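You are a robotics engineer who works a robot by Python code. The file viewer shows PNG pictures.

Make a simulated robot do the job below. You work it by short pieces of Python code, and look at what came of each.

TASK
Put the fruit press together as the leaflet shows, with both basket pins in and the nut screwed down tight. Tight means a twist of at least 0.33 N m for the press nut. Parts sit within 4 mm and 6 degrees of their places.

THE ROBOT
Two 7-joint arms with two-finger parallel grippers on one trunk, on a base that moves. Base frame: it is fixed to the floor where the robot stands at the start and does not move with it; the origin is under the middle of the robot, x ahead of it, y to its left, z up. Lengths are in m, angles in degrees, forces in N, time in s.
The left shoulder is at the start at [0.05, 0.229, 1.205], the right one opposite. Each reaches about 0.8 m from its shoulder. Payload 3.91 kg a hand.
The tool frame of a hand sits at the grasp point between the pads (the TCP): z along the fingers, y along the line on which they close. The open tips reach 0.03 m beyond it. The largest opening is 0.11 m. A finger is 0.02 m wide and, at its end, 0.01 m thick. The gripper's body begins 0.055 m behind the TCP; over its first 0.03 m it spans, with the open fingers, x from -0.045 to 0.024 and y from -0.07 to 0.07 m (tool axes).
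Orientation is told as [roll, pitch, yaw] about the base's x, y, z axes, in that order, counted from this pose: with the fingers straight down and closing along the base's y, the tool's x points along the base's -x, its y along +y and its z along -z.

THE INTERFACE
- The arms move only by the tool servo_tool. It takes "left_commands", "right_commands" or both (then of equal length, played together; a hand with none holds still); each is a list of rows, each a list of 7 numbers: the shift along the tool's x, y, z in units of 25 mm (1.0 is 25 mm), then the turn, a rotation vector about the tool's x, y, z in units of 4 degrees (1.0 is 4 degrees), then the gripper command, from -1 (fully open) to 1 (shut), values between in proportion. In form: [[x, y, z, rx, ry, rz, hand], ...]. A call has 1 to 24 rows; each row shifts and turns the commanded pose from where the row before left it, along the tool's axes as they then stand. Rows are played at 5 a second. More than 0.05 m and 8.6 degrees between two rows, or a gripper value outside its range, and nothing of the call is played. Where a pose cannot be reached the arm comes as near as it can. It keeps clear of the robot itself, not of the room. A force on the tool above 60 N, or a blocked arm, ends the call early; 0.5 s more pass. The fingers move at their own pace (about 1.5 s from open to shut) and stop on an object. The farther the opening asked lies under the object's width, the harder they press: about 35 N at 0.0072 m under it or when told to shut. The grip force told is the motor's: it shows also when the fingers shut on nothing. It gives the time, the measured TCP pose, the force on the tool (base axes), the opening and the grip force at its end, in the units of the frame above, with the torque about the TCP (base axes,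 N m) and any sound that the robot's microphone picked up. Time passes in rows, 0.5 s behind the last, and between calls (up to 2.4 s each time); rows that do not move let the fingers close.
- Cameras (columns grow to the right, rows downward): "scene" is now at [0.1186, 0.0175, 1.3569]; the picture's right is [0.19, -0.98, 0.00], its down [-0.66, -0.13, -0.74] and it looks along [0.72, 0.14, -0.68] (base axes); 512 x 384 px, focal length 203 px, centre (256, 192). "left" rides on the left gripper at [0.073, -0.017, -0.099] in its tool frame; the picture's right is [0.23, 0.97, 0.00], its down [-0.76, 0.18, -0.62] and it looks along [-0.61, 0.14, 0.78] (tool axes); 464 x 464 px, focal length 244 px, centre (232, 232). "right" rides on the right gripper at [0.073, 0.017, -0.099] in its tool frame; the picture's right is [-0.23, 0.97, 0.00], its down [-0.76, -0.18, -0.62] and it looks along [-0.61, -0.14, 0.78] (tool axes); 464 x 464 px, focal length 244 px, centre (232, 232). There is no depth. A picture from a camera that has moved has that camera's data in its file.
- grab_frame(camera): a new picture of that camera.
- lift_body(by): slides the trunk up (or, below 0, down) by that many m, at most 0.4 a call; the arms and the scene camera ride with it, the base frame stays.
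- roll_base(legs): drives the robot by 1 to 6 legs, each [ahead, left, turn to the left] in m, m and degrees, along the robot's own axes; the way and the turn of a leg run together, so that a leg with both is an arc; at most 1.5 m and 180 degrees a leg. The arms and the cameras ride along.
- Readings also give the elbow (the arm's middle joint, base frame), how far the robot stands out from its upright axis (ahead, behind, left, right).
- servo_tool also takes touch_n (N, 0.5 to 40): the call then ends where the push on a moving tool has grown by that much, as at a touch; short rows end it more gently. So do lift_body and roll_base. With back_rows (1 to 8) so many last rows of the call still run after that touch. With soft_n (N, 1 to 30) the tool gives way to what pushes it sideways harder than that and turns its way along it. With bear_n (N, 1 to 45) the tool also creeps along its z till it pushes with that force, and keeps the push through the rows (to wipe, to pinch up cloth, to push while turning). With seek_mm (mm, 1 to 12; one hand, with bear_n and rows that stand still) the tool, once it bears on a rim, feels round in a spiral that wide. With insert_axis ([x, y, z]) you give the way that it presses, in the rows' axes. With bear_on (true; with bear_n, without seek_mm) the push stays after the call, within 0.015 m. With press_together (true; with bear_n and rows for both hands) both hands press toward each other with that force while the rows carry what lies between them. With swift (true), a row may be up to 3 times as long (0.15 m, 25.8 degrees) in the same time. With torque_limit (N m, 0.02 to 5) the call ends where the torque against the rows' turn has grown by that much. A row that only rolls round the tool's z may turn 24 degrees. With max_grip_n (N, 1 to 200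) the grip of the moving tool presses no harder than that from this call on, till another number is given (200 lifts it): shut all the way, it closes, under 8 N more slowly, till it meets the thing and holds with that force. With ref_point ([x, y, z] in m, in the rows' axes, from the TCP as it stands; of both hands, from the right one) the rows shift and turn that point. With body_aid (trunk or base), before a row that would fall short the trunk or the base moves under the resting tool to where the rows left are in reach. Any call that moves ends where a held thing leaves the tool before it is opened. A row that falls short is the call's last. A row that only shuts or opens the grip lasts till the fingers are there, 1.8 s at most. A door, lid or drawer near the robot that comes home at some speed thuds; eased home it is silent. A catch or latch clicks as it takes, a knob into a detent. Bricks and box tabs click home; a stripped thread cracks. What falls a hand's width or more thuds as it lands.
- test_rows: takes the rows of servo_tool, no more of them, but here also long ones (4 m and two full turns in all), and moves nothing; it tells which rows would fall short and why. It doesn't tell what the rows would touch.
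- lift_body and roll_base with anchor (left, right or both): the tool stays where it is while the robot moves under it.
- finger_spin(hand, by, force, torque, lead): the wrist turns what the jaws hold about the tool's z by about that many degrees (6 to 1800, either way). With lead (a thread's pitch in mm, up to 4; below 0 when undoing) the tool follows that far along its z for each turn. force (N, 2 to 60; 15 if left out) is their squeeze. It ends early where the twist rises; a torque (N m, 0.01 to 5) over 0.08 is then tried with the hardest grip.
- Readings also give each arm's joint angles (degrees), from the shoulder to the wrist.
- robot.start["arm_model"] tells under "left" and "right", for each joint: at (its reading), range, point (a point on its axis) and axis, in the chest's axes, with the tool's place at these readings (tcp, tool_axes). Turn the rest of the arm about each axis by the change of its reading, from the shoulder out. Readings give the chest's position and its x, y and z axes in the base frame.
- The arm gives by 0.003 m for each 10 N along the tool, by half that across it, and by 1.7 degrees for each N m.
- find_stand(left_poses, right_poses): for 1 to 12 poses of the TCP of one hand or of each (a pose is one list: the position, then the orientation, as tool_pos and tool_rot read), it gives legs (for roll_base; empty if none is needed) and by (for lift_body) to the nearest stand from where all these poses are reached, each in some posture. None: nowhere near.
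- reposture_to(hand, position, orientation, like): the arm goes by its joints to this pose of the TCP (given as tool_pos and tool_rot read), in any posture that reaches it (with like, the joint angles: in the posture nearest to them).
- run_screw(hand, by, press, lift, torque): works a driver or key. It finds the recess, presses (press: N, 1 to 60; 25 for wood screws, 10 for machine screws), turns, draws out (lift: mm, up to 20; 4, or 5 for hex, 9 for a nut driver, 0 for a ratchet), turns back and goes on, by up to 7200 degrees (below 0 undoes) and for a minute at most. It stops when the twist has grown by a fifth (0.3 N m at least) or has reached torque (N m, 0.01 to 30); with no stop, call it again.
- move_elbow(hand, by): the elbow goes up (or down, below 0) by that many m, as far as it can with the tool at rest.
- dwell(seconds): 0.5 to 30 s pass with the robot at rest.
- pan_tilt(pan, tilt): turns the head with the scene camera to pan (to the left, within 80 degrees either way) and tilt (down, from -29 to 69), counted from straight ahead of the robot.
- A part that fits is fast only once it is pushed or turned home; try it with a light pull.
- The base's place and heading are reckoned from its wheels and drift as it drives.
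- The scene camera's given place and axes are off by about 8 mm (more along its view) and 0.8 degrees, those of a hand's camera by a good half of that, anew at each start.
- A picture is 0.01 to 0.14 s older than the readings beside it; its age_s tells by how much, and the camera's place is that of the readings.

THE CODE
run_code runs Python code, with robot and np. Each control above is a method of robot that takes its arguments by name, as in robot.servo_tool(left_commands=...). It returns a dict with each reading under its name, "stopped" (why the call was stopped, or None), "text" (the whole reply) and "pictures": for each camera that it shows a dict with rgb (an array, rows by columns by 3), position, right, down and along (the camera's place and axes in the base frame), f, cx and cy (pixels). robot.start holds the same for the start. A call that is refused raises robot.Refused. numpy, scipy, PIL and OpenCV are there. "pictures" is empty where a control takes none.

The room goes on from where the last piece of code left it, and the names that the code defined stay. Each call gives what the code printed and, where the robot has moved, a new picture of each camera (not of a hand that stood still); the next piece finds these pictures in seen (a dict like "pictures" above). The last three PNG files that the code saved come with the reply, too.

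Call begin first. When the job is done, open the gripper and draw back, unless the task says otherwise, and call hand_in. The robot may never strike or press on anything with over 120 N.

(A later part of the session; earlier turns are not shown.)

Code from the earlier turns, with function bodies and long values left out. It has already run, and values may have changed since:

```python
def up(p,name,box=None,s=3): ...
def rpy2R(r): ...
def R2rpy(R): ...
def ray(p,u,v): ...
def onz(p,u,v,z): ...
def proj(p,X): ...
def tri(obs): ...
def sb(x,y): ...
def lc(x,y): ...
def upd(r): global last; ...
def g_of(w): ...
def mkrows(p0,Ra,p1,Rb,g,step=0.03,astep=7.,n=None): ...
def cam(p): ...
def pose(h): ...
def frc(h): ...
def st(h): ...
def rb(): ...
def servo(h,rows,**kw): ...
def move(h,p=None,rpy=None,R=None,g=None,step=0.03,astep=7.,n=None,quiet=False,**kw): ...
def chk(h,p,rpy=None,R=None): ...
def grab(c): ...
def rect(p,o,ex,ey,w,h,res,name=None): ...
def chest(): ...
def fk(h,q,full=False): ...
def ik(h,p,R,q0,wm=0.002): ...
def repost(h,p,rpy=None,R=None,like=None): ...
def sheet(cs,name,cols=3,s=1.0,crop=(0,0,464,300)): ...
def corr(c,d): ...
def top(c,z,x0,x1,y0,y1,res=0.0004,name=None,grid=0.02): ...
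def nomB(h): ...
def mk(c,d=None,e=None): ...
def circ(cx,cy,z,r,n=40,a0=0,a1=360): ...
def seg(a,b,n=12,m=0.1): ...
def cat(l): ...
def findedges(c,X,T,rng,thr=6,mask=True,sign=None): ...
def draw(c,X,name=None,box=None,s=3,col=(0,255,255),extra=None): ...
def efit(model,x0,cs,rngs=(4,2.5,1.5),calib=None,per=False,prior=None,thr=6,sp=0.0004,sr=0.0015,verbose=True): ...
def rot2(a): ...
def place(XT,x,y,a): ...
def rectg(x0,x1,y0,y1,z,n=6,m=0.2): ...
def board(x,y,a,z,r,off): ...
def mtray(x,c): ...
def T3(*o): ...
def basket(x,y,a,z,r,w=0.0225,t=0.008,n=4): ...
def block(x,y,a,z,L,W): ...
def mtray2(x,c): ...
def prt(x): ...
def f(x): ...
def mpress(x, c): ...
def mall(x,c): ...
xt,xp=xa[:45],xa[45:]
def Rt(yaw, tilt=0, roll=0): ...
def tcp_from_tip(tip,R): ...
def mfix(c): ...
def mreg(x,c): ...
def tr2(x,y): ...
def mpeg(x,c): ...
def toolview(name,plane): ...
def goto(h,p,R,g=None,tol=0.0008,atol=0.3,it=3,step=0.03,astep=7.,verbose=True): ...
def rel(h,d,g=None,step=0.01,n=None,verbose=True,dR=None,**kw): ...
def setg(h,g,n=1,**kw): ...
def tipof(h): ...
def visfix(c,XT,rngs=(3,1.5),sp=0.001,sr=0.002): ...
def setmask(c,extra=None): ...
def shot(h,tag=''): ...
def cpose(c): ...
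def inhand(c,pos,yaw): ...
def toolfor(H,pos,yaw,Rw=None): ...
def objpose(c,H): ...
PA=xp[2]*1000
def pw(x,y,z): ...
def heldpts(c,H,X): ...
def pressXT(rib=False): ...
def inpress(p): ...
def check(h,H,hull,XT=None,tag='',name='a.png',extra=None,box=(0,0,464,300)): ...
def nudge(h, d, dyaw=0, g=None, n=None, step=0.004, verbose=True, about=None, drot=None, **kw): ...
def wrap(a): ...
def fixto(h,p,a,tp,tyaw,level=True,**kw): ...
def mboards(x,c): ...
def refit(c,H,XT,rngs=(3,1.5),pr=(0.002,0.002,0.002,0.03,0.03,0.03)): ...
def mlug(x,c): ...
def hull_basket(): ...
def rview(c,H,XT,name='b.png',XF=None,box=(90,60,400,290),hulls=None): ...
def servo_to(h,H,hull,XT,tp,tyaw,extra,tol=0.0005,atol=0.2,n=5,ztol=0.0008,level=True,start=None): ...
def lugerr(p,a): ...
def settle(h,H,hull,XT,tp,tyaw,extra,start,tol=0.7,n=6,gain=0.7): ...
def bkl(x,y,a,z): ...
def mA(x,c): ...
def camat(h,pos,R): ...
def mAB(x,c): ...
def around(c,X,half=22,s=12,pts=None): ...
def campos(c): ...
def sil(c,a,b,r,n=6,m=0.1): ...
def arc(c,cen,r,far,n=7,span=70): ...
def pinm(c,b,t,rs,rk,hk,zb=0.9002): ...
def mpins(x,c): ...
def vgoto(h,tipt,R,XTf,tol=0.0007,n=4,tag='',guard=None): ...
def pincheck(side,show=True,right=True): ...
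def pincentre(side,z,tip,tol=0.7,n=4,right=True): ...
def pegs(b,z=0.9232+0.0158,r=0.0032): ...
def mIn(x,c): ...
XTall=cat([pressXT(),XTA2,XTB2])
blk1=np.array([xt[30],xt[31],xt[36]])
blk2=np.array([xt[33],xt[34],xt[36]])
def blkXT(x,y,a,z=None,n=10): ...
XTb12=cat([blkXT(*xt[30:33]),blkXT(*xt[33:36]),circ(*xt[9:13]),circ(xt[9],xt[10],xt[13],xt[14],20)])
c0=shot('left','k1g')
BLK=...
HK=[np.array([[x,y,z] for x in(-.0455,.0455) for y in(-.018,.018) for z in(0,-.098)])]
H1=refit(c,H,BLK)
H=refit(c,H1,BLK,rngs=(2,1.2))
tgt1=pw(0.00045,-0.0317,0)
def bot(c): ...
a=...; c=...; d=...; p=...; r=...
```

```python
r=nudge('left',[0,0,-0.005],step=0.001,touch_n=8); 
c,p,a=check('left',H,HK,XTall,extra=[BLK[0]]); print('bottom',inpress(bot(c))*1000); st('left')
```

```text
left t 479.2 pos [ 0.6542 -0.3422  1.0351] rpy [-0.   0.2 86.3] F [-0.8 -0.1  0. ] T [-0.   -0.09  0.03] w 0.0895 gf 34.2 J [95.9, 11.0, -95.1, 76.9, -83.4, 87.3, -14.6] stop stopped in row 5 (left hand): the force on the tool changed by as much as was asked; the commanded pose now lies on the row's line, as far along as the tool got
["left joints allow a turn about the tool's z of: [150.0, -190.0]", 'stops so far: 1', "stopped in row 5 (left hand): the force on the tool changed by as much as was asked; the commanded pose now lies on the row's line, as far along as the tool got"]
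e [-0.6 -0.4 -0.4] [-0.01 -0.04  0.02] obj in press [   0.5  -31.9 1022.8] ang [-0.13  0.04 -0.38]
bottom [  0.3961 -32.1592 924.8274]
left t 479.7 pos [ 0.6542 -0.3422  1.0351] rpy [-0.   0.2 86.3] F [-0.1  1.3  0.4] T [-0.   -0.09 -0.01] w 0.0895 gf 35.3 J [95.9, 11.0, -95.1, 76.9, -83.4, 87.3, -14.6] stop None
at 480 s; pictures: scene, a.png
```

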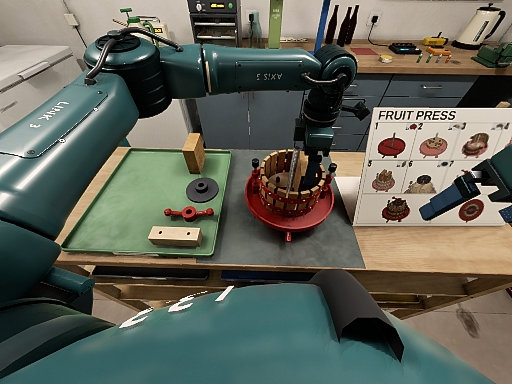

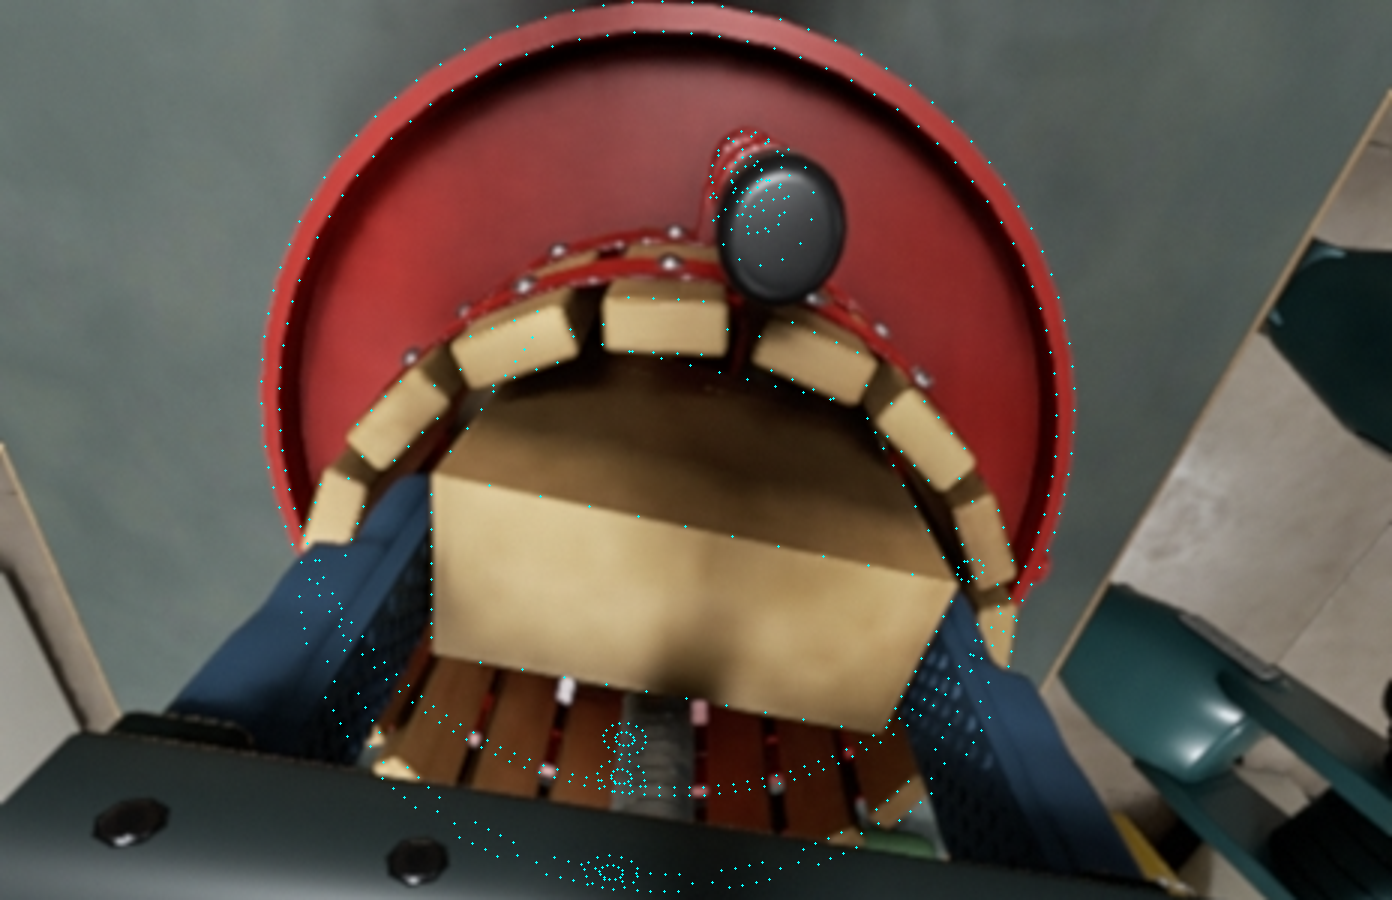

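```python
r=setg('left',g_of(0.104),n=3)
r=nudge('left',[0,0,0.03],step=0.008,verbose=False)
r=nudge('left',[0,0,0.075],step=0.02,verbose=False,g=-1)
c=shot('left','k1done'); visfix(c,XTall)
xk1=efit(lambda x,c:blkXT(*x),[tgt1[0],tgt1[1],xp[2],1.023],[c],rngs=(2,1.2)); print(inpress([xk1[0],xk1[1],xk1[3]])*1000,xk1[2]*1000-PA)
XTb2=cat([blkXT(*xt[33:36]),circ(*xt[9:13]),circ(xt[9],xt[10],xt[13],xt[14],20),circ(*xt[15:19],20)])
Ra=Rt(90+xt[35]*1000)
r=goto('left',[.74,-.10,1.13],Ra,it=0)
r=goto('left',blk2+[0,0,0.09],Ra,it=0)
r=goto('left',blk2+[0,0,0.042],Ra,it=0)
c=vgoto('left',blk2+[0,0,0.01],Ra,XTb2,tol=0.0015,n=1)
c=vgoto('left',blk2+[0,0,-0.017],Ra,XTb2,tol=0.001,n=3,guard=3)
draw(c,XTb2[0],'a.png',s=3);
```

```text
left t 480.7 pos [ 0.6538 -0.3431  1.0332] rpy [-0.   0.2 86.3] F [-0.2  0.3 -0.9] T [0.04 0.01 0.03] w 0.1035 gf 0.0 J [95.8, 11.0, -95.2, 76.9, -83.5, 87.2, -14.6] stop None
rng 2 n 40 med 0.125 inl 1.0
rng 1.2 n 40 med 0.118 inl 1.0
[   0.1139  -32.0275 1022.3518] -0.03856395444407079
left t 485.8 pos [ 0.7368 -0.1002  1.1326] rpy [ 0.1 -0.2 90. ] F [-0.3 -1.8  0.1] T [ 0.01 -0.01 -0.03] w 0.1101 gf 0.0 J [105.1, 43.1, -91.6, 80.9, -80.3, 100.7, -37.9] stop None
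  err mm [-3.2 -0.2  2.6] []
left t 487.3 pos [ 0.8117 -0.0119  1.052 ] rpy [-0.1  0.2 90. ] F [ 0.4  0.1 -1.6] T [ 0.01 -0.02 -0.02] w 0.1101 gf 0.1 J [96.2, 44.6, -93.8, 62.0, -86.2, 92.5, -59.2] stop None
  err mm [ 2.6  1.2 -2.7] []
left t 488.0 pos [ 0.8066 -0.0154  1.006 ] rpy [ 0.1 -0.3 89.3] F [ 0.3 -0.4  0.7] T [-0.01  0.   -0.03] w 0.1101 gf 0.0 J [91.8, 45.4, -94.6, 64.4, -87.7, 87.8, -58.2] stop None
  err mm [-2.5 -2.2 -0.7] []
  tip err [-3.1 -0.6  3. ] [ 0.22  0.07 -0.31] F [-0.7 -0.1 -0.2]
  tip err [0.3 0.2 0.8] [ 0.25  0.03 -0.36] F [-0.8  0.7  0.5]
  tip err [ 0.4  0.2 27.9] [ 0.25  0.03 -0.36] F [ 0.2 -0.2  0.2]
  tip err [ 0.4  0.9 -0.3] [-0.17  0.02  0.17] F [0.4 0.2 0.1]
at 492 s; pictures: scene, left, a.png
```

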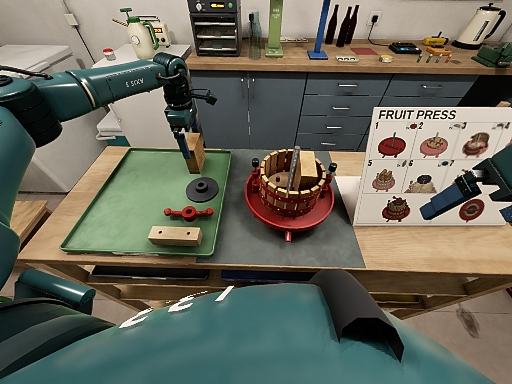

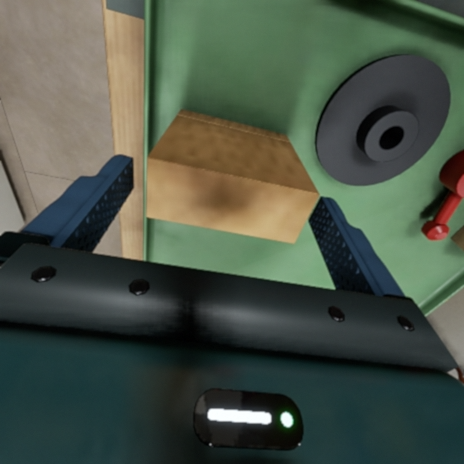

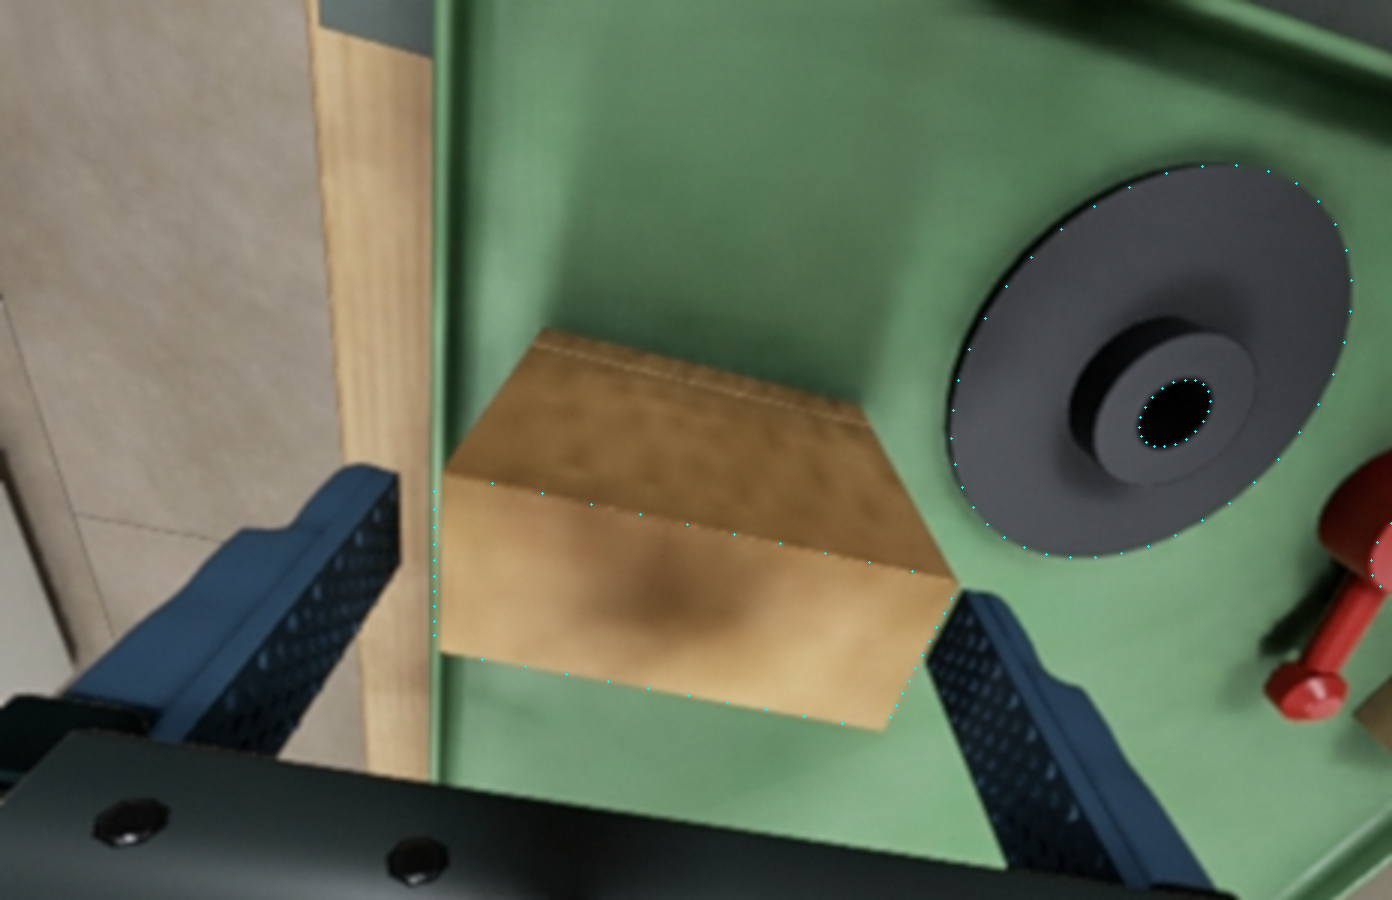

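```python
xt[37]=0.0902
BLK=cat([blkXT(0,0,0,0),seg([-.045,-.018,-.100],[.045,-.018,-.100],10),seg([-.045,-.018,0],[-.045,-.018,-.100],8),seg([.045,-.018,0],[.045,-.018,-.100],8)])
def bot(c): return heldpts(c,H,[[0,0,-.100]])[0]
r=setg('left',1.0,max_grip_n=35)
c0=shot('left','k2g'); st('left'); visfix(c0,XTb2)
H=inhand(c0,blk2,xt[35]*1000)
r=nudge('left',[0,0,0.04],step=0.008)
c=shot('left','k2g'); H=refit(c,H,BLK,pr=(.002,.002,.0007,.01,.01,.02))
r=goto('left',*toolfor(H,[.79,-.03,1.13],0),it=0,step=0.025)
r=goto('left',*toolfor(H,[.70,-.12,1.15],-2),it=0,step=0.025)
r=goto('left',*toolfor(H,pw(0,0.06,1.15),PA),it=0,step=0.025)
r=goto('left',*toolfor(H,pw(0,0.036,1.135),PA),it=0,step=0.01)
XTk=cat([XTall,blkXT(*xk1)])
c,p,a=check('left',H,HK,XTk,extra=[BLK[0]]); setmask(c); H=refit(c,H,BLK,rngs=(2,1.2),pr=(.001,.001,.0005,.01,.01,.01)); p,a=objpose(c,H); print(inpress(p)*1000,a)
```

```text
left t 493.2 pos [ 0.8096 -0.0125  0.9754] rpy [ 0.   0.2 89.9] F [-0.2 -0.1 -0.3] T [0.   0.01 0.01] w 0.0895 gf 35.0 J [88.4, 45.0, -94.7, 62.6, -88.0, 84.2, -59.0] stop None
left t 493.8 pos [ 0.8096 -0.0125  0.9754] rpy [ 0.   0.2 89.9] F [-0.2  0.1 -0.1] T [0.01 0.05 0.01] w 0.0895 gf 34.3 J [88.4, 45.0, -94.7, 62.6, -88.0, 84.2, -59.0] stop None
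left t 495.3 pos [ 0.8094 -0.0118  1.0172] rpy [ 0.   0.2 90. ] F [-0.2  0.5 -2.8] T [-0.03 -0.01  0.02] w 0.0895 gf 34.5 J [92.1, 45.2, -94.3, 63.1, -87.1, 88.1, -58.8] stop None
["left joints allow a turn about the tool's z of: [110.0, -230.0]", 'stops so far: 1']
rng 3 n 45 med 0.182 inl 0.96
rng 1.5 n 45 med 0.199 inl 0.96
in-hand shift [ 0.01  0.54 -0.79] [-0.02 -0.05  0.01]
left t 497.4 pos [ 0.7889 -0.0305  1.1437] rpy [ 0.2  0.2 90.4] F [-0.1 -0.5 -1.4] T [ 0.    0.   -0.02] w 0.0895 gf 35.3 J [104.0, 44.0, -90.2, 65.4, -84.5, 102.8, -54.1] stop None
  err mm [-0.9 -1.2  1.5] []
left t 499.1 pos [ 0.7003 -0.1213  1.1588] rpy [-0.2 -0.1 88.5] F [ 0.8  0.3 -1.9] T [-0.01  0.01 -0.03] w 0.0895 gf 34.9 J [107.5, 43.6, -89.0, 88.3, -77.7, 103.1, -31.9] stop None
  err mm [ 0.4 -2.  -3.4] []
left t 500.7 pos [ 0.6556 -0.2474  1.163 ] rpy [ 0.3  0.5 86.7] F [ 0.1  0.1 -2.3] T [-0.03 -0.01 -0.01] w 0.0895 gf 34.4 J [107.9, 26.2, -88.3, 86.1, -74.0, 100.0, -18.1] stop None
  err mm [-2.8  3.4  0.8] []
left t 501.7 pos [ 0.6589 -0.2765  1.1475] rpy [ 0.   0.4 86.3] F [ 0.6 -0.  -2.7] T [ 0.01  0.04 -0.01] w 0.0895 gf 34.4 J [106.3, 21.8, -89.1, 82.9, -75.7, 98.2, -17.9] stop None
  err mm [ 2.  -1.7  0.3] []
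e [0.1 2.3 0.8] [ 0.01 -0.04 -0.01] obj in press [   1.9   37.  1136.6] ang [-0.31 -0.2  -0.54]
rng 2 n 42 med 0.101 inl 1.0
rng 1.2 n 41 med 0.098 inl 1.0
in-hand shift [-0.13 -0.04  0.06] [-0.02  0.02  0.09]
[   1.7355   36.9232 1136.6297] [-0.3254 -0.1805 -3.9314]
at 502 s; pictures: scene, left, a.png
```

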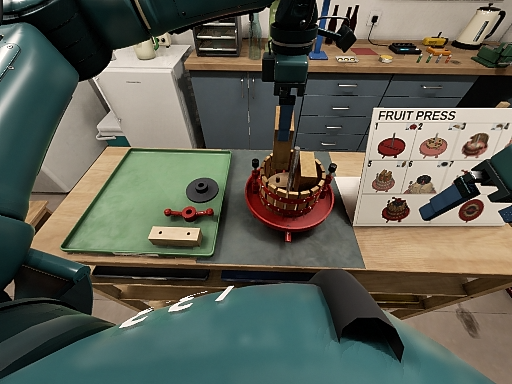

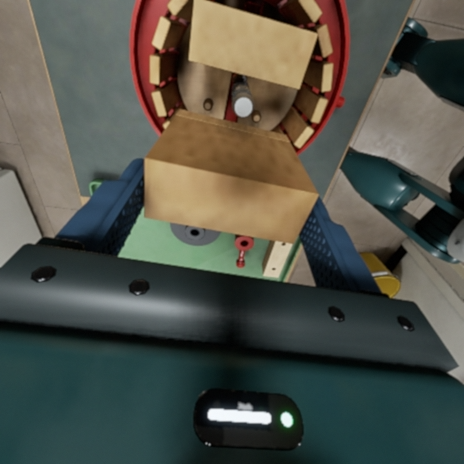

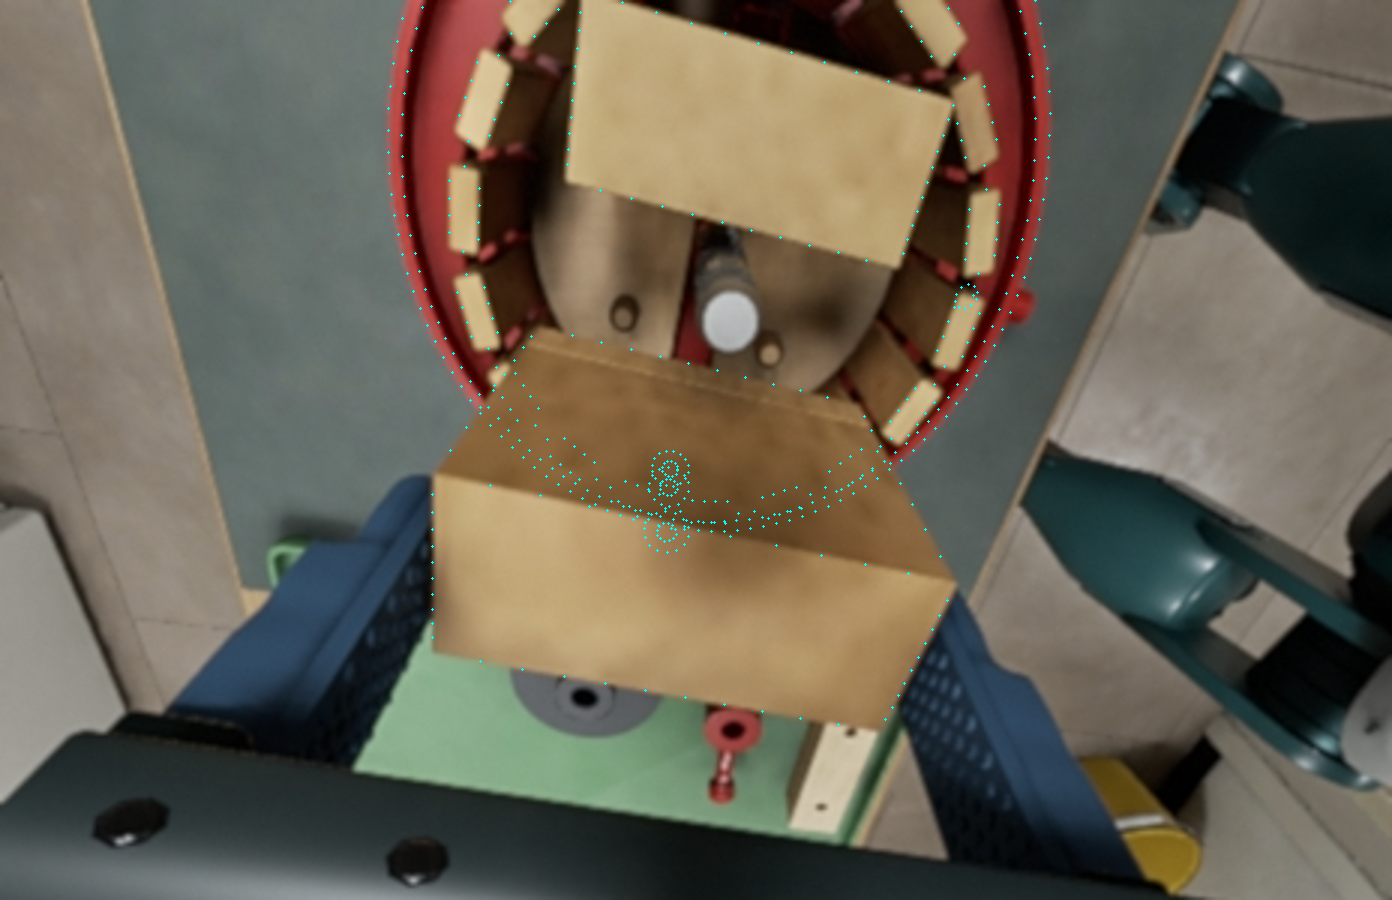

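```python
tgt2=pw(0.0003,0.0322,0)
r=fixto('left',p,a,tgt2+[0,0,1.108],PA,verbose=False,touch_n=3)
c,p,a=check('left',H,HK,XTk,extra=[BLK[0]])
r=fixto('left',p,a,tgt2+[0,0,1.047],PA,level=False,verbose=False,touch_n=3); print(r['stopped'])
c,p,a=check('left',H,HK,XTk,extra=[BLK[0]]); print('bottom',inpress(bot(c))*1000)
if not r['stopped']:
  for dz,gain in((-0.005,0.9),(-0.010,0.5),(-0.013,0.5)):
    d=(tgt2-bot(c))*gain; d[2]=dz
    r=nudge('left',d,step=0.002,verbose=False,touch_n=4); print(r['stopped'])
    c,p,a=check('left',H,HK,XTk,extra=[BLK[0]]); print('bottom',inpress(bot(c))*1000)
    if r['stopped']: break
st('left')
```

```text
e [-1.5  0.3  0.9] [ 0.01 -0.06 -0.03] obj in press [  -0.1   31.2 1108.4] ang [-0.13 -0.1   0.43]
None
e [0.  0.9 0.4] [ 0.02 -0.04  0.02] obj in press [   0.5   32.8 1046.7] ang [-0.02 -0.08 -0.13]
bottom [  0.5983  32.8133 946.7312]
None
e [-0.7  0.3  0.3] [ 0.01 -0.04  0.02] obj in press [   0.1   32.8 1042.6] ang [ 0.07 -0.08 -0.13]
bottom [  0.2901  32.8799 942.6159]
None
e [-0.2  0.8  0.6] [ 0.01 -0.03  0.05] obj in press [  -0.1   31.4 1032. ] ang [ 0.07 -0.07 -0.19]
bottom [ -0.0022  31.5238 931.9831]
stopped in row 7 (left hand): the force on the tool changed by as much as was asked; the commanded pose now lies on the row's line, as far along as the tool got
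e [-0.3  1.   0.4] [ 0.04 -0.06 -0.03] obj in press [   0.2   33.5 1022.3] ang [-0.1  -0.    0.02]
bottom [  0.2282  33.285  922.2592]
left t 515.3 pos [ 0.6574 -0.2782  1.034 ] rpy [ 0.1  0.3 86.7] F [-0.1 -0.4 -0.5] T [-0.06  0.13 -0.04] w 0.0895 gf 34.7 J [95.8, 22.9, -94.7, 88.0, -84.5, 87.6, -15.1] stop None
at 515 s; pictures: scene, left, a.png
```

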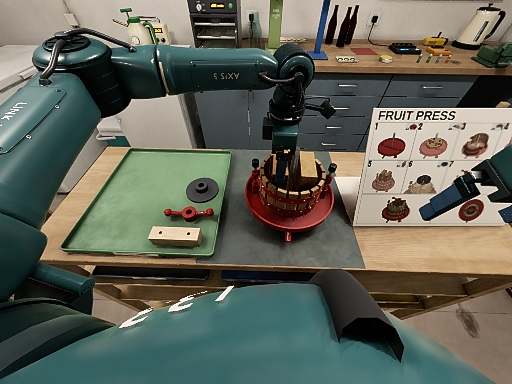

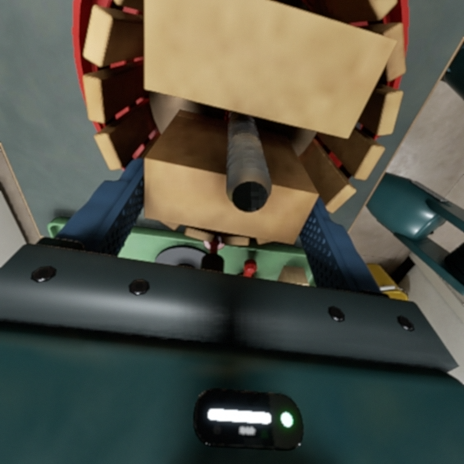

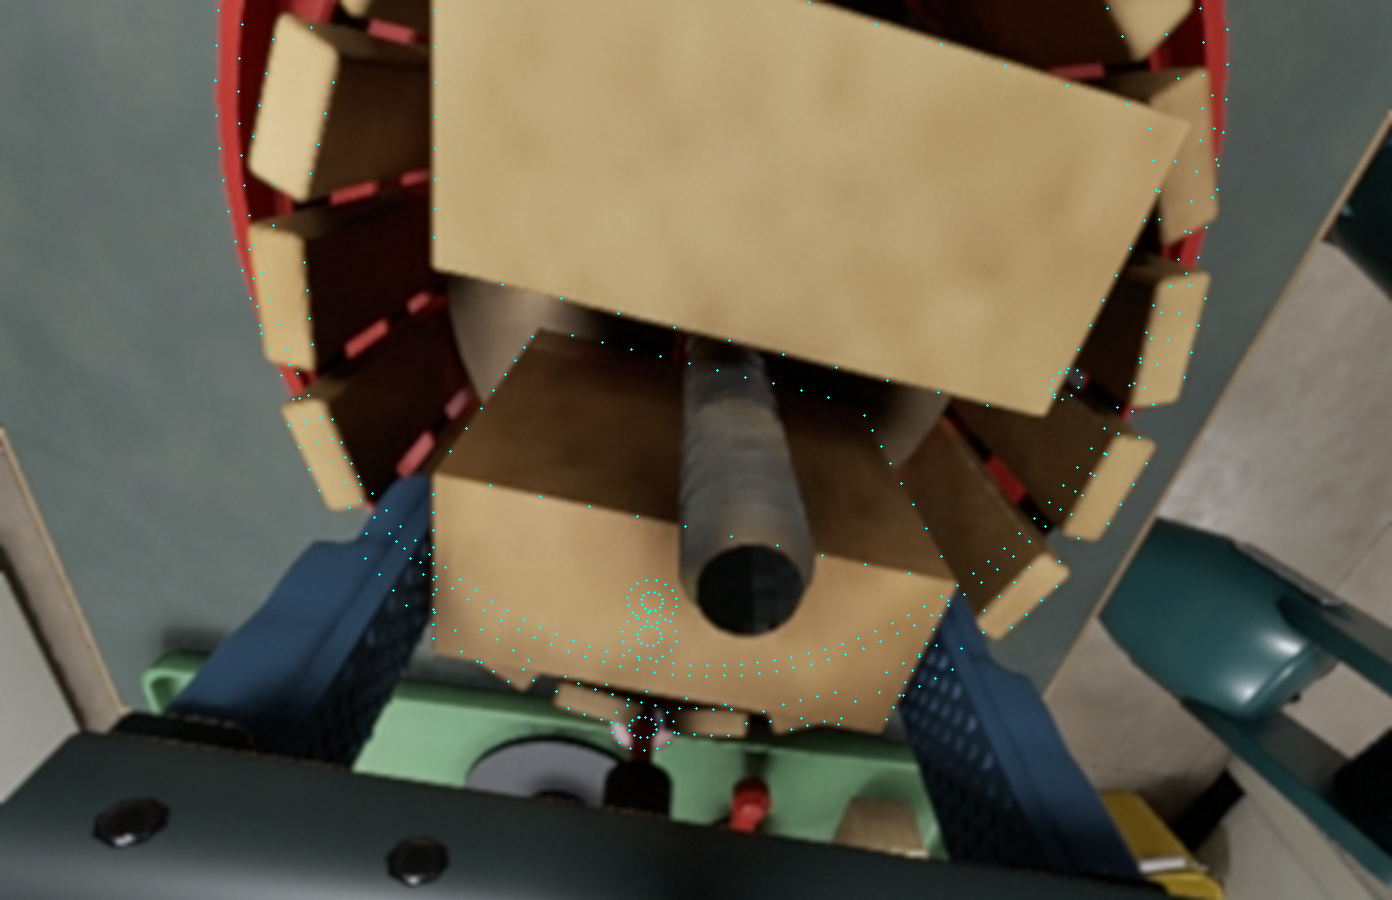

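```python
r=setg('left',g_of(0.104),n=3)
r=nudge('left',[0,0,0.03],step=0.008,verbose=False)
r=nudge('left',[0,0,0.075],step=0.02,verbose=False)
c=shot('left','k2done'); visfix(c,XTall)
xk=efit(lambda x,c:cat([blkXT(*x[:3],x[6]),blkXT(*x[3:6],x[6])]),np.r_[xk1[:3],tgt2[0],tgt2[1]+0.001,xp[2],1.0225],[c],rngs=(2,1.2))
for o in(0,3): print(inpress([xk[o],xk[o+1],xk[6]])*1000,xk[o+2]*1000-PA)
XTk=cat([XTall,blkXT(*xk[:3],xk[6]),blkXT(*xk[3:6],xk[6])])
plate=np.array([xt[9],xt[10],xt[13]])
XTpl=cat([circ(*xt[9:13],60),circ(xt[9],xt[10],xt[13],xt[14],20),circ(*xt[15:19],20),block(*xt[39:45])])
Ra=Rt(86.5)
r=goto('left',[.68,-.12,1.13],Ra,it=0,g=g_of(0.052))
r=goto('left',plate+[0,0,0.10],Ra,it=0)
r=goto('left',plate+[0,0,0.042],Ra,it=0)
c=vgoto('left',plate+[0,0,0.008],Ra,XTpl,tol=0.0015,n=1)
c=vgoto('left',plate+[0,0,-0.014],Ra,XTpl,tol=0.0008,n=3,guard=3)
draw(c,XTpl[0],'a.png',s=3);
```

```text
left t 516.2 pos [ 0.6574 -0.2782  1.0339] rpy [ 0.1  0.3 86.7] F [-1.1  0.2  0.5] T [0.01 0.01 0.01] w 0.1035 gf 0.1 J [95.8, 22.9, -94.7, 88.0, -84.5, 87.6, -15.2] stop None
rng 2 n 79 med 0.136 inl 0.99
rng 1.2 n 78 med 0.136 inl 1.0
[   0.3111  -32.5557 1023.9017] 0.11305767177496451
[   0.3905   32.6629 1023.9017] -0.2165855428162935
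left t 520.8 pos [ 0.6847 -0.1185  1.131 ] rpy [-0.1  0.  86.7] F [-0.7 -0.3 -0.2] T [ 0.01 -0.    0.  ] w 0.0517 gf 0.0 J [104.4, 46.6, -89.2, 95.0, -79.1, 100.3, -30.5] stop None
  err mm [4.7 1.5 1. ] []
left t 522.5 pos [ 0.6901 -0.0509  0.9905] rpy [ 0.1 -0.1 86. ] F [ 0.2 -0.3 -0.6] T [ 0.01 -0.01  0.  ] w 0.0517 gf 0.0 J [90.8, 57.8, -96.2, 99.9, -90.5, 84.7, -38.3] stop None
  err mm [-3.4  1.2 -0.7] []
left t 523.3 pos [ 0.694  -0.0558  0.9335] rpy [ 0.  -0.1 86.6] F [ 0.2 -0.1 -0.4] T [-0.01  0.    0.03] w 0.0517 gf 0.1 J [84.5, 55.8, -98.1, 97.0, -94.7, 78.1, -37.9] stop None
  err mm [ 0.6 -3.7  0.3] []
  tip err [ 0.  -1.5  3.9] [0.2  0.04 0.26] F [ 0.3 -0.  -0.2]
  tip err [ 0.  -0.4 -0.3] [0.18 0.05 0.27] F [ 0.1  0.3 -0.5]
  tip err [ 0.  -0.4 21.8] [0.18 0.05 0.27] F [ 0.   0.1 -0.6]
  tip err [-0.8  0.6  1. ] [0.21 0.03 0.05] F [-0.1  0.2  0.2]
  tip err [ 0.2  0.7 -0. ] [0.12 0.14 0.18] F [ 0.  -0.4 -0.1]
at 528 s; pictures: scene, left, a.png
```

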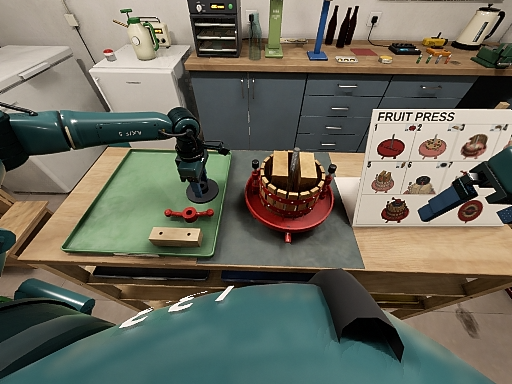

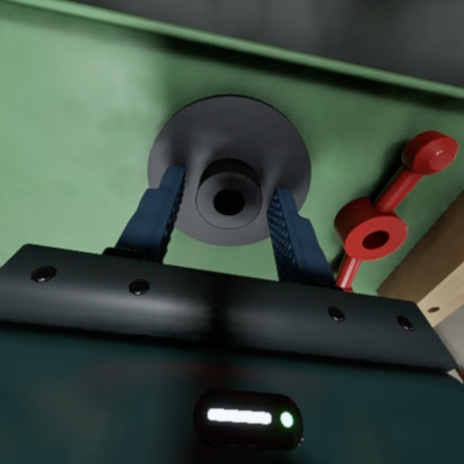

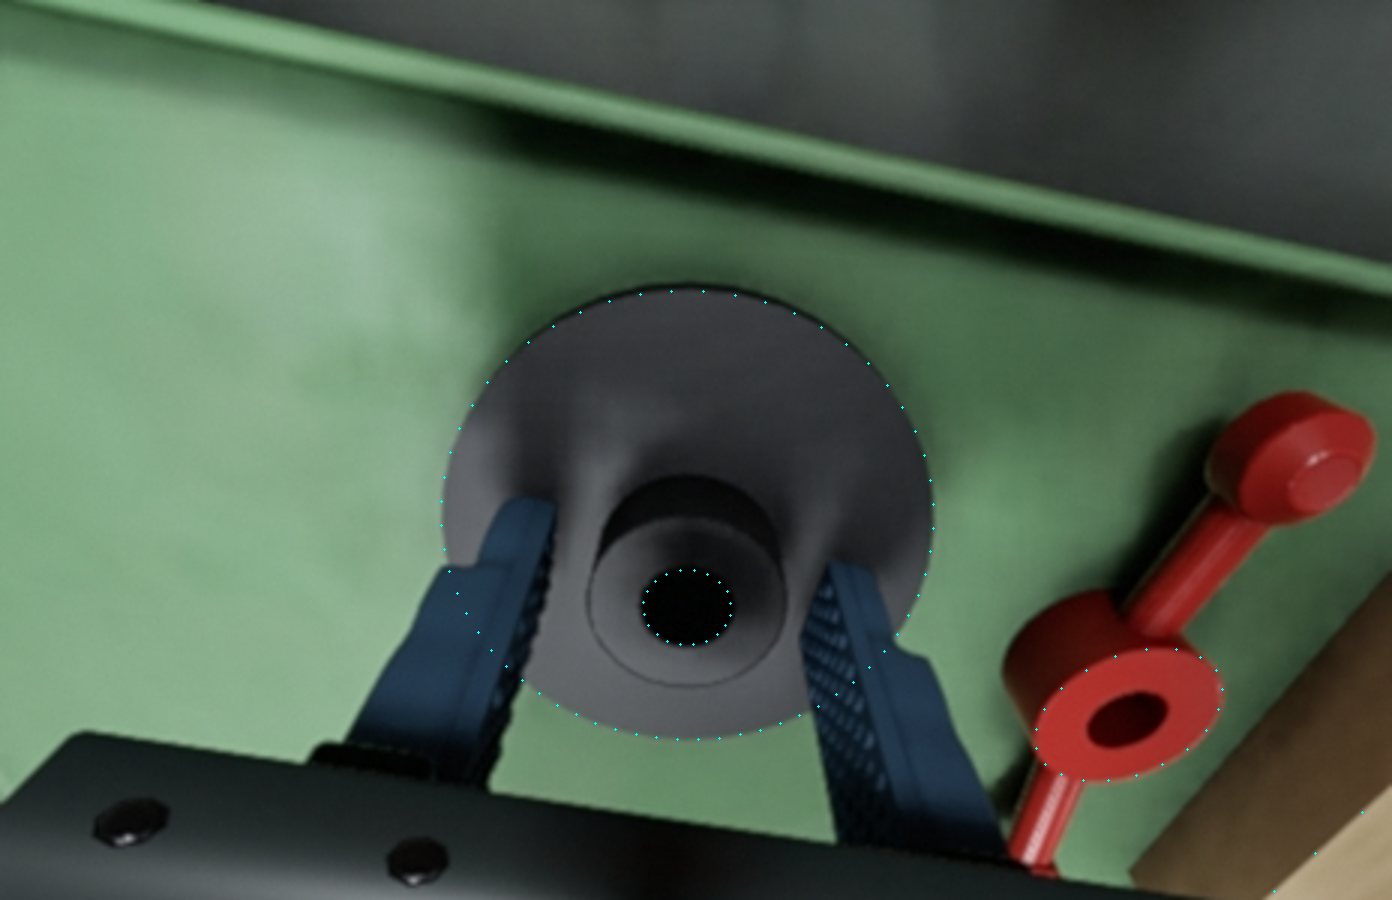

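```python
r=setg('left',1.0,max_grip_n=35)
c0=shot('left','plg'); st('left'); visfix(c0,XTpl)
H=inhand(c0,plate,0)
PL=cat([circ(0,0,xt[11]-xt[13],xt[12],60),circ(0,0,0,xt[14],24)])
HP=[np.vstack([circ(0,0,z,0.0505,24)[0] for z in(-.018,-.0265)]+[circ(0,0,0,0.019,12)[0]])]
r=nudge('left',[0,0,0.04],step=0.008)
c=shot('left','plg'); H=refit(c,H,PL,pr=(.002,.002,.0007,.01,.01,.001))
r=goto('left',*toolfor(H,[.69,-.06,1.10],0),it=0,step=0.025)
r=goto('left',*toolfor(H,pw(0,0.08,1.125),0),it=0,step=0.025)
r=goto('left',*toolfor(H,pw(0,0,1.115),0),it=0,step=0.015)
r=goto('right',[.53,-.36,1.09],Rt(8,42),it=0)
c,p,a=check('left',H,HP,XTk,extra=[PL[0]])
cR=rview(c,H,PL,XF=XTk,box=(80,40,400,290))
```

```text
left t 529.2 pos [ 0.6949 -0.0515  0.9071] rpy [ 0.1 -0.3 86.5] F [0.2 0.7 0.1] T [ 0.01 -0.04  0.02] w 0.0377 gf 35.1 J [81.7, 55.1, -98.9, 95.4, -96.5, 75.0, -38.4] stop None
left t 529.7 pos [ 0.6949 -0.0515  0.9071] rpy [ 0.1 -0.3 86.5] F [ 0.3 -0.2 -1.1] T [ 0.05 -0.    0.01] w 0.0377 gf 35.0 J [81.7, 55.1, -98.9, 95.4, -96.5, 75.0, -38.4] stop None
left t 531.3 pos [ 0.6948 -0.0521  0.9458] rpy [ 0.1 -0.3 86.7] F [ 0.7 -0.1 -6.2] T [-0.01  0.02  0.  ] w 0.0377 gf 34.7 J [85.3, 56.4, -96.7, 97.4, -94.0, 80.1, -38.3] stop None
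["left joints allow a turn about the tool's z of: [130.0, -210.0]", 'stops so far: 1']
rng 3 n 67 med 0.463 inl 0.7
rng 1.5 n 61 med 0.256 inl 0.87
in-hand shift [-0.34 -0.06 -0.14] [ 0.19 -0.53 -0.  ]
left t 533.5 pos [ 0.6896 -0.0588  1.1184] rpy [ 0.5  0.  86.6] F [-0.4 -0.4 -5.4] T [-0.03 -0.02 -0.03] w 0.0377 gf 35.0 J [102.8, 55.2, -88.9, 96.6, -80.9, 100.9, -37.5] stop None
  err mm [-0.9  0.5  2.4] []
left t 535.6 pos [ 0.6636 -0.2315  1.1417] rpy [ 0.5  0.  86.7] F [-0.3  0.1 -6.6] T [-0.04 -0.03  0.  ] w 0.0377 gf 34.4 J [105.1, 29.3, -88.5, 88.8, -76.5, 99.2, -19.0] stop None
  err mm [ 3.4 -0.6  0.7] []
left t 537.1 pos [ 0.6531 -0.3116  1.1281] rpy [ 1.  -0.1 86.6] F [ 0.1 -0.1 -5.4] T [-0.01 -0.01 -0.02] w 0.0377 gf 35.0 J [103.4, 15.5, -88.9, 78.4, -77.3, 97.4, -16.0] stop None
  err mm [-2.2 -0.8 -2.9] []
right t 539.1 pos [ 0.529  -0.3612  1.0929] rpy [  0.  -42.2   8.2] F [0.4 0.4 0.7] T [0. 0. 0.] w 0.1099 gf 0.1 J [116.5, 31.6, -107.5, 138.1, -121.3, 69.3, -85.3] stop None
  err mm [-1.  -1.2  2.9] []
e [-0.2  0.4  1.3] [ 0.02 -0.14 -0.06] obj in press [  -2.7   -0.  1112.3] ang [-0.13  0.42  3.49]
at 540 s; pictures: scene, right, left, a.png, b.png
```

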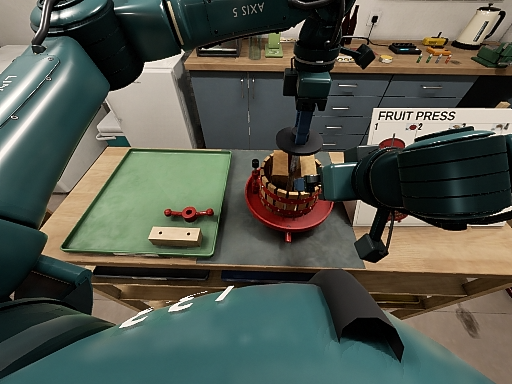

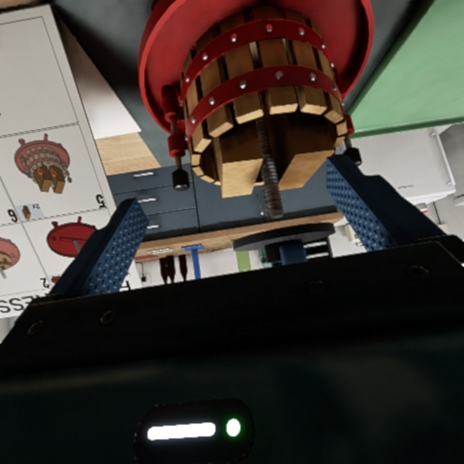

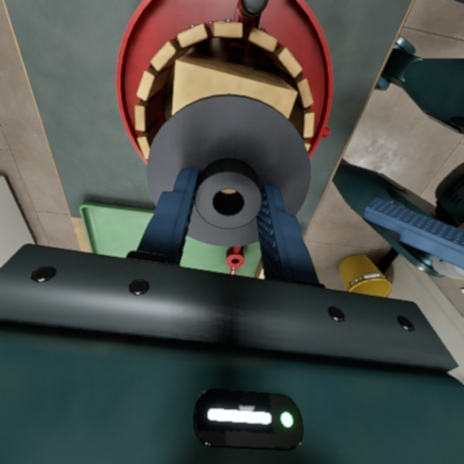

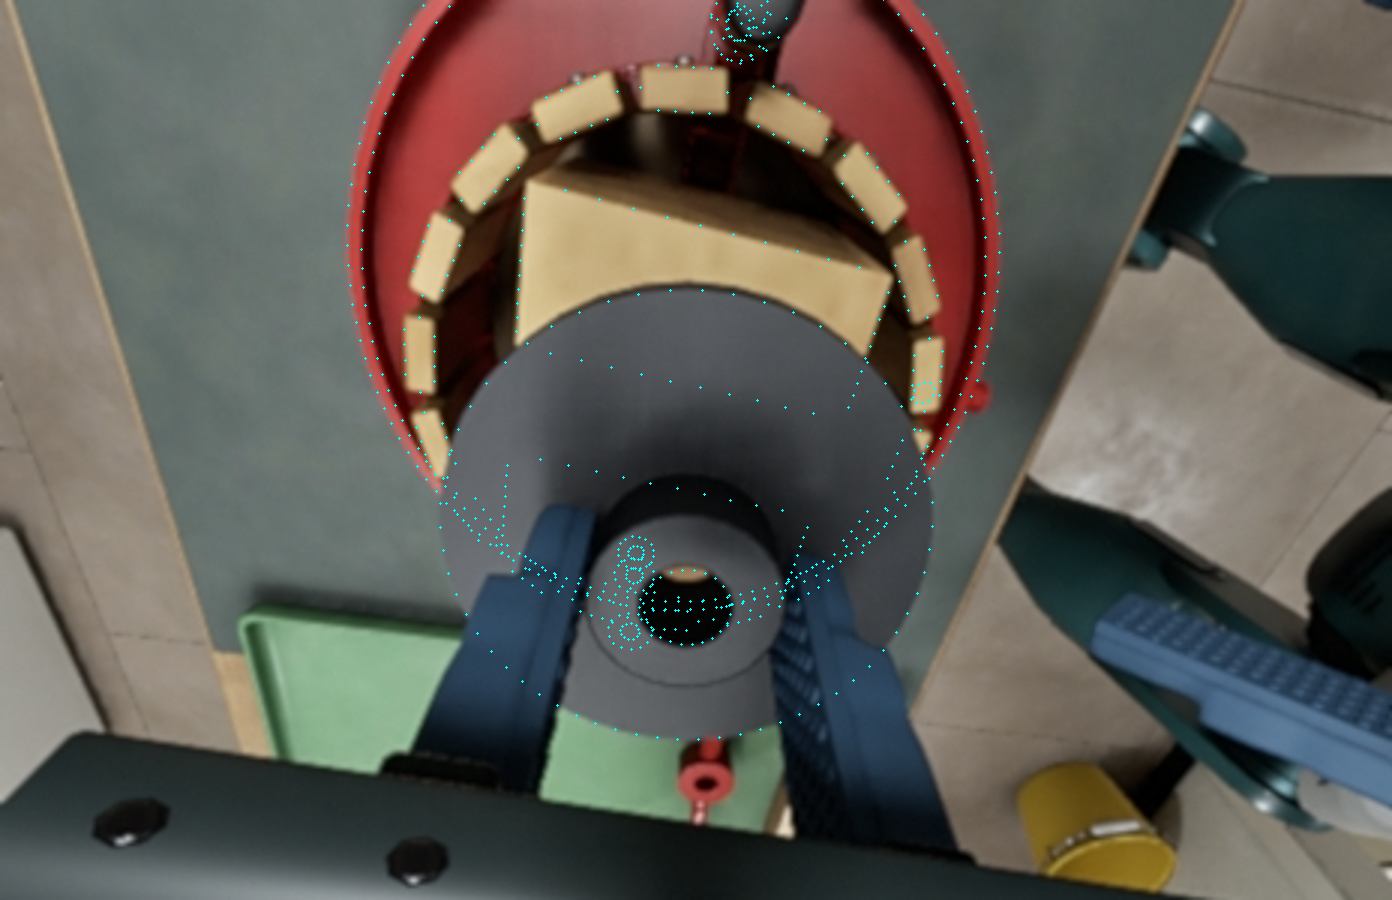

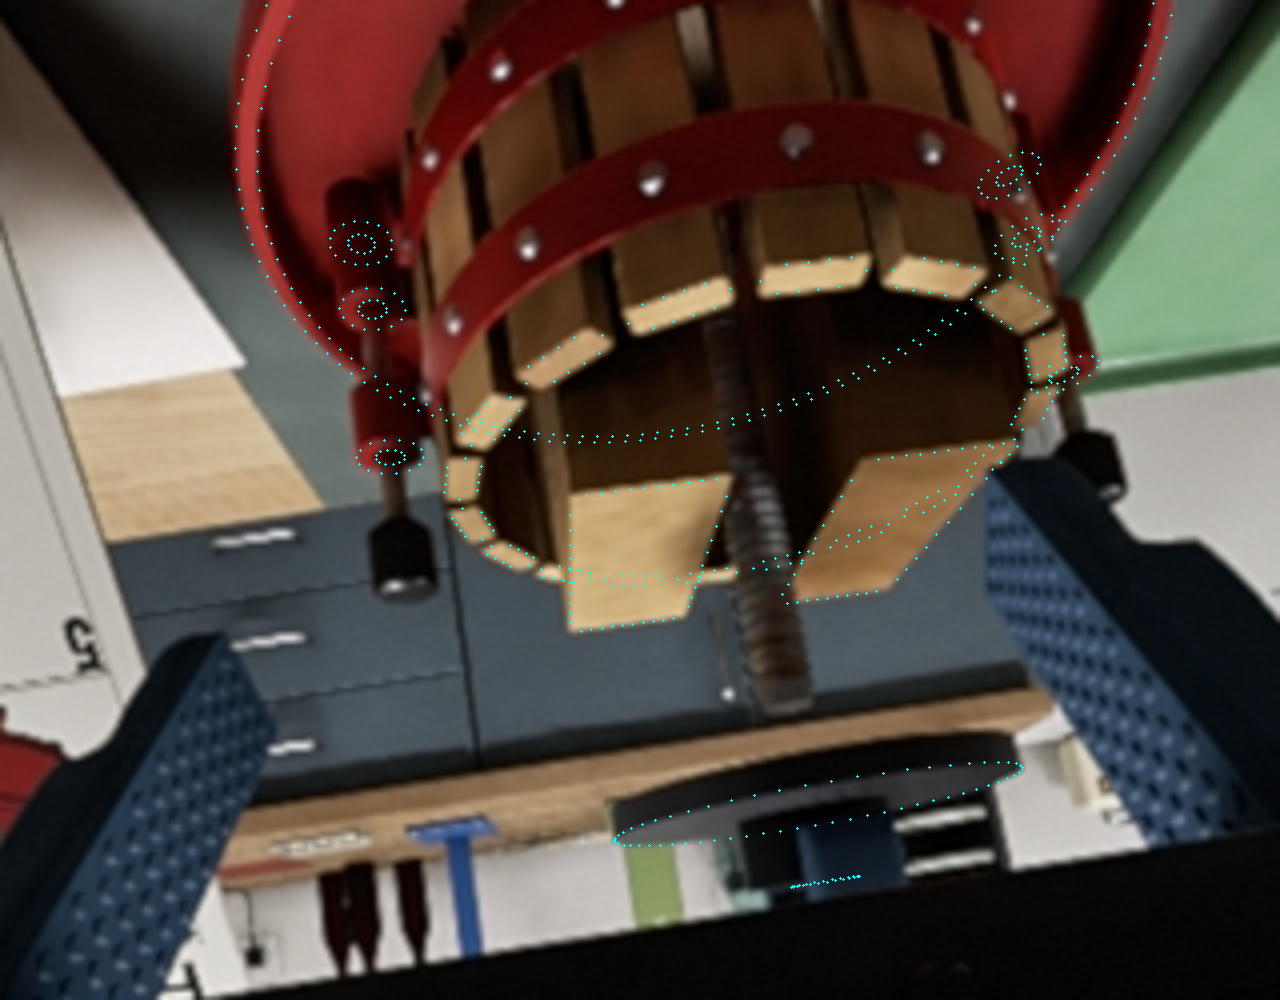

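```python
def centre(H,hull,XF,extra,z,dzb,start,tol=0.6,n=5,gain=0.8):
    c,p,a=start
    for k in range(n):
        b=heldpts(c,H,[[0,0,dzb]])[0]; d=pw(0,0,0)-b; d[2]=z-p[2]
        print('   bottom',np.round(inpress(b)*1000,1),'F',np.round(frc('left'),1))
        if np.linalg.norm(d[:2])*1000<tol and abs(d[2])<0.0015: break
        if abs(d[2])<0.0015: d[2]=0
        dr=[-a[0]*0,-a[1]*0,0]
        r=nudge('left',d*(gain if np.linalg.norm(d)<0.003 else 1),verbose=False,step=0.006)
        c,p,a=check('left',H,hull,XF,extra=extra)
    return c,p,a
c,p,a=centre(H,HP,XTk,[PL[0]],1.098,-0.0265,(c,p,a))
r=nudge('left',[0,0,-0.016],step=0.002,touch_n=3.5)
c,p,a=check('left',H,HP,XTk,extra=[PL[0]])
cR=rview(c,H,PL,XF=XTk,box=(180,120,380,270))
```

```text
bottom [  -2.9   -0.1 1085.8] F [ 0.2 -0.8 -5.5]
e [ 0.1  0.1 -0.2] [ 0.05 -0.13 -0.05] obj in press [   0.2    0.4 1098.5] ang [-0.1   0.43  3.5 ]
   bottom [   0.     0.4 1072. ] F [ 0.4 -0.4 -5. ]
left t 543.9 pos [ 0.6558 -0.312   1.0972] rpy [ 1.2  0.1 86.6] F [-0.7  0.7 -5.6] T [ 0.03  0.02 -0.01] w 0.0377 gf 34.6 J [100.5, 16.1, -90.3, 80.0, -79.5, 94.5, -15.7] stop None
["left joints allow a turn about the tool's z of: [150.0, -190.0]", 'stops so far: 1']
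e [-0.7  1.2  0.4] [ 0.05 -0.14 -0.03] obj in press [  -0.1    0.  1081.6] ang [-0.1   0.42  3.52]
at 545 s; pictures: scene, left, a.png, b.png
```

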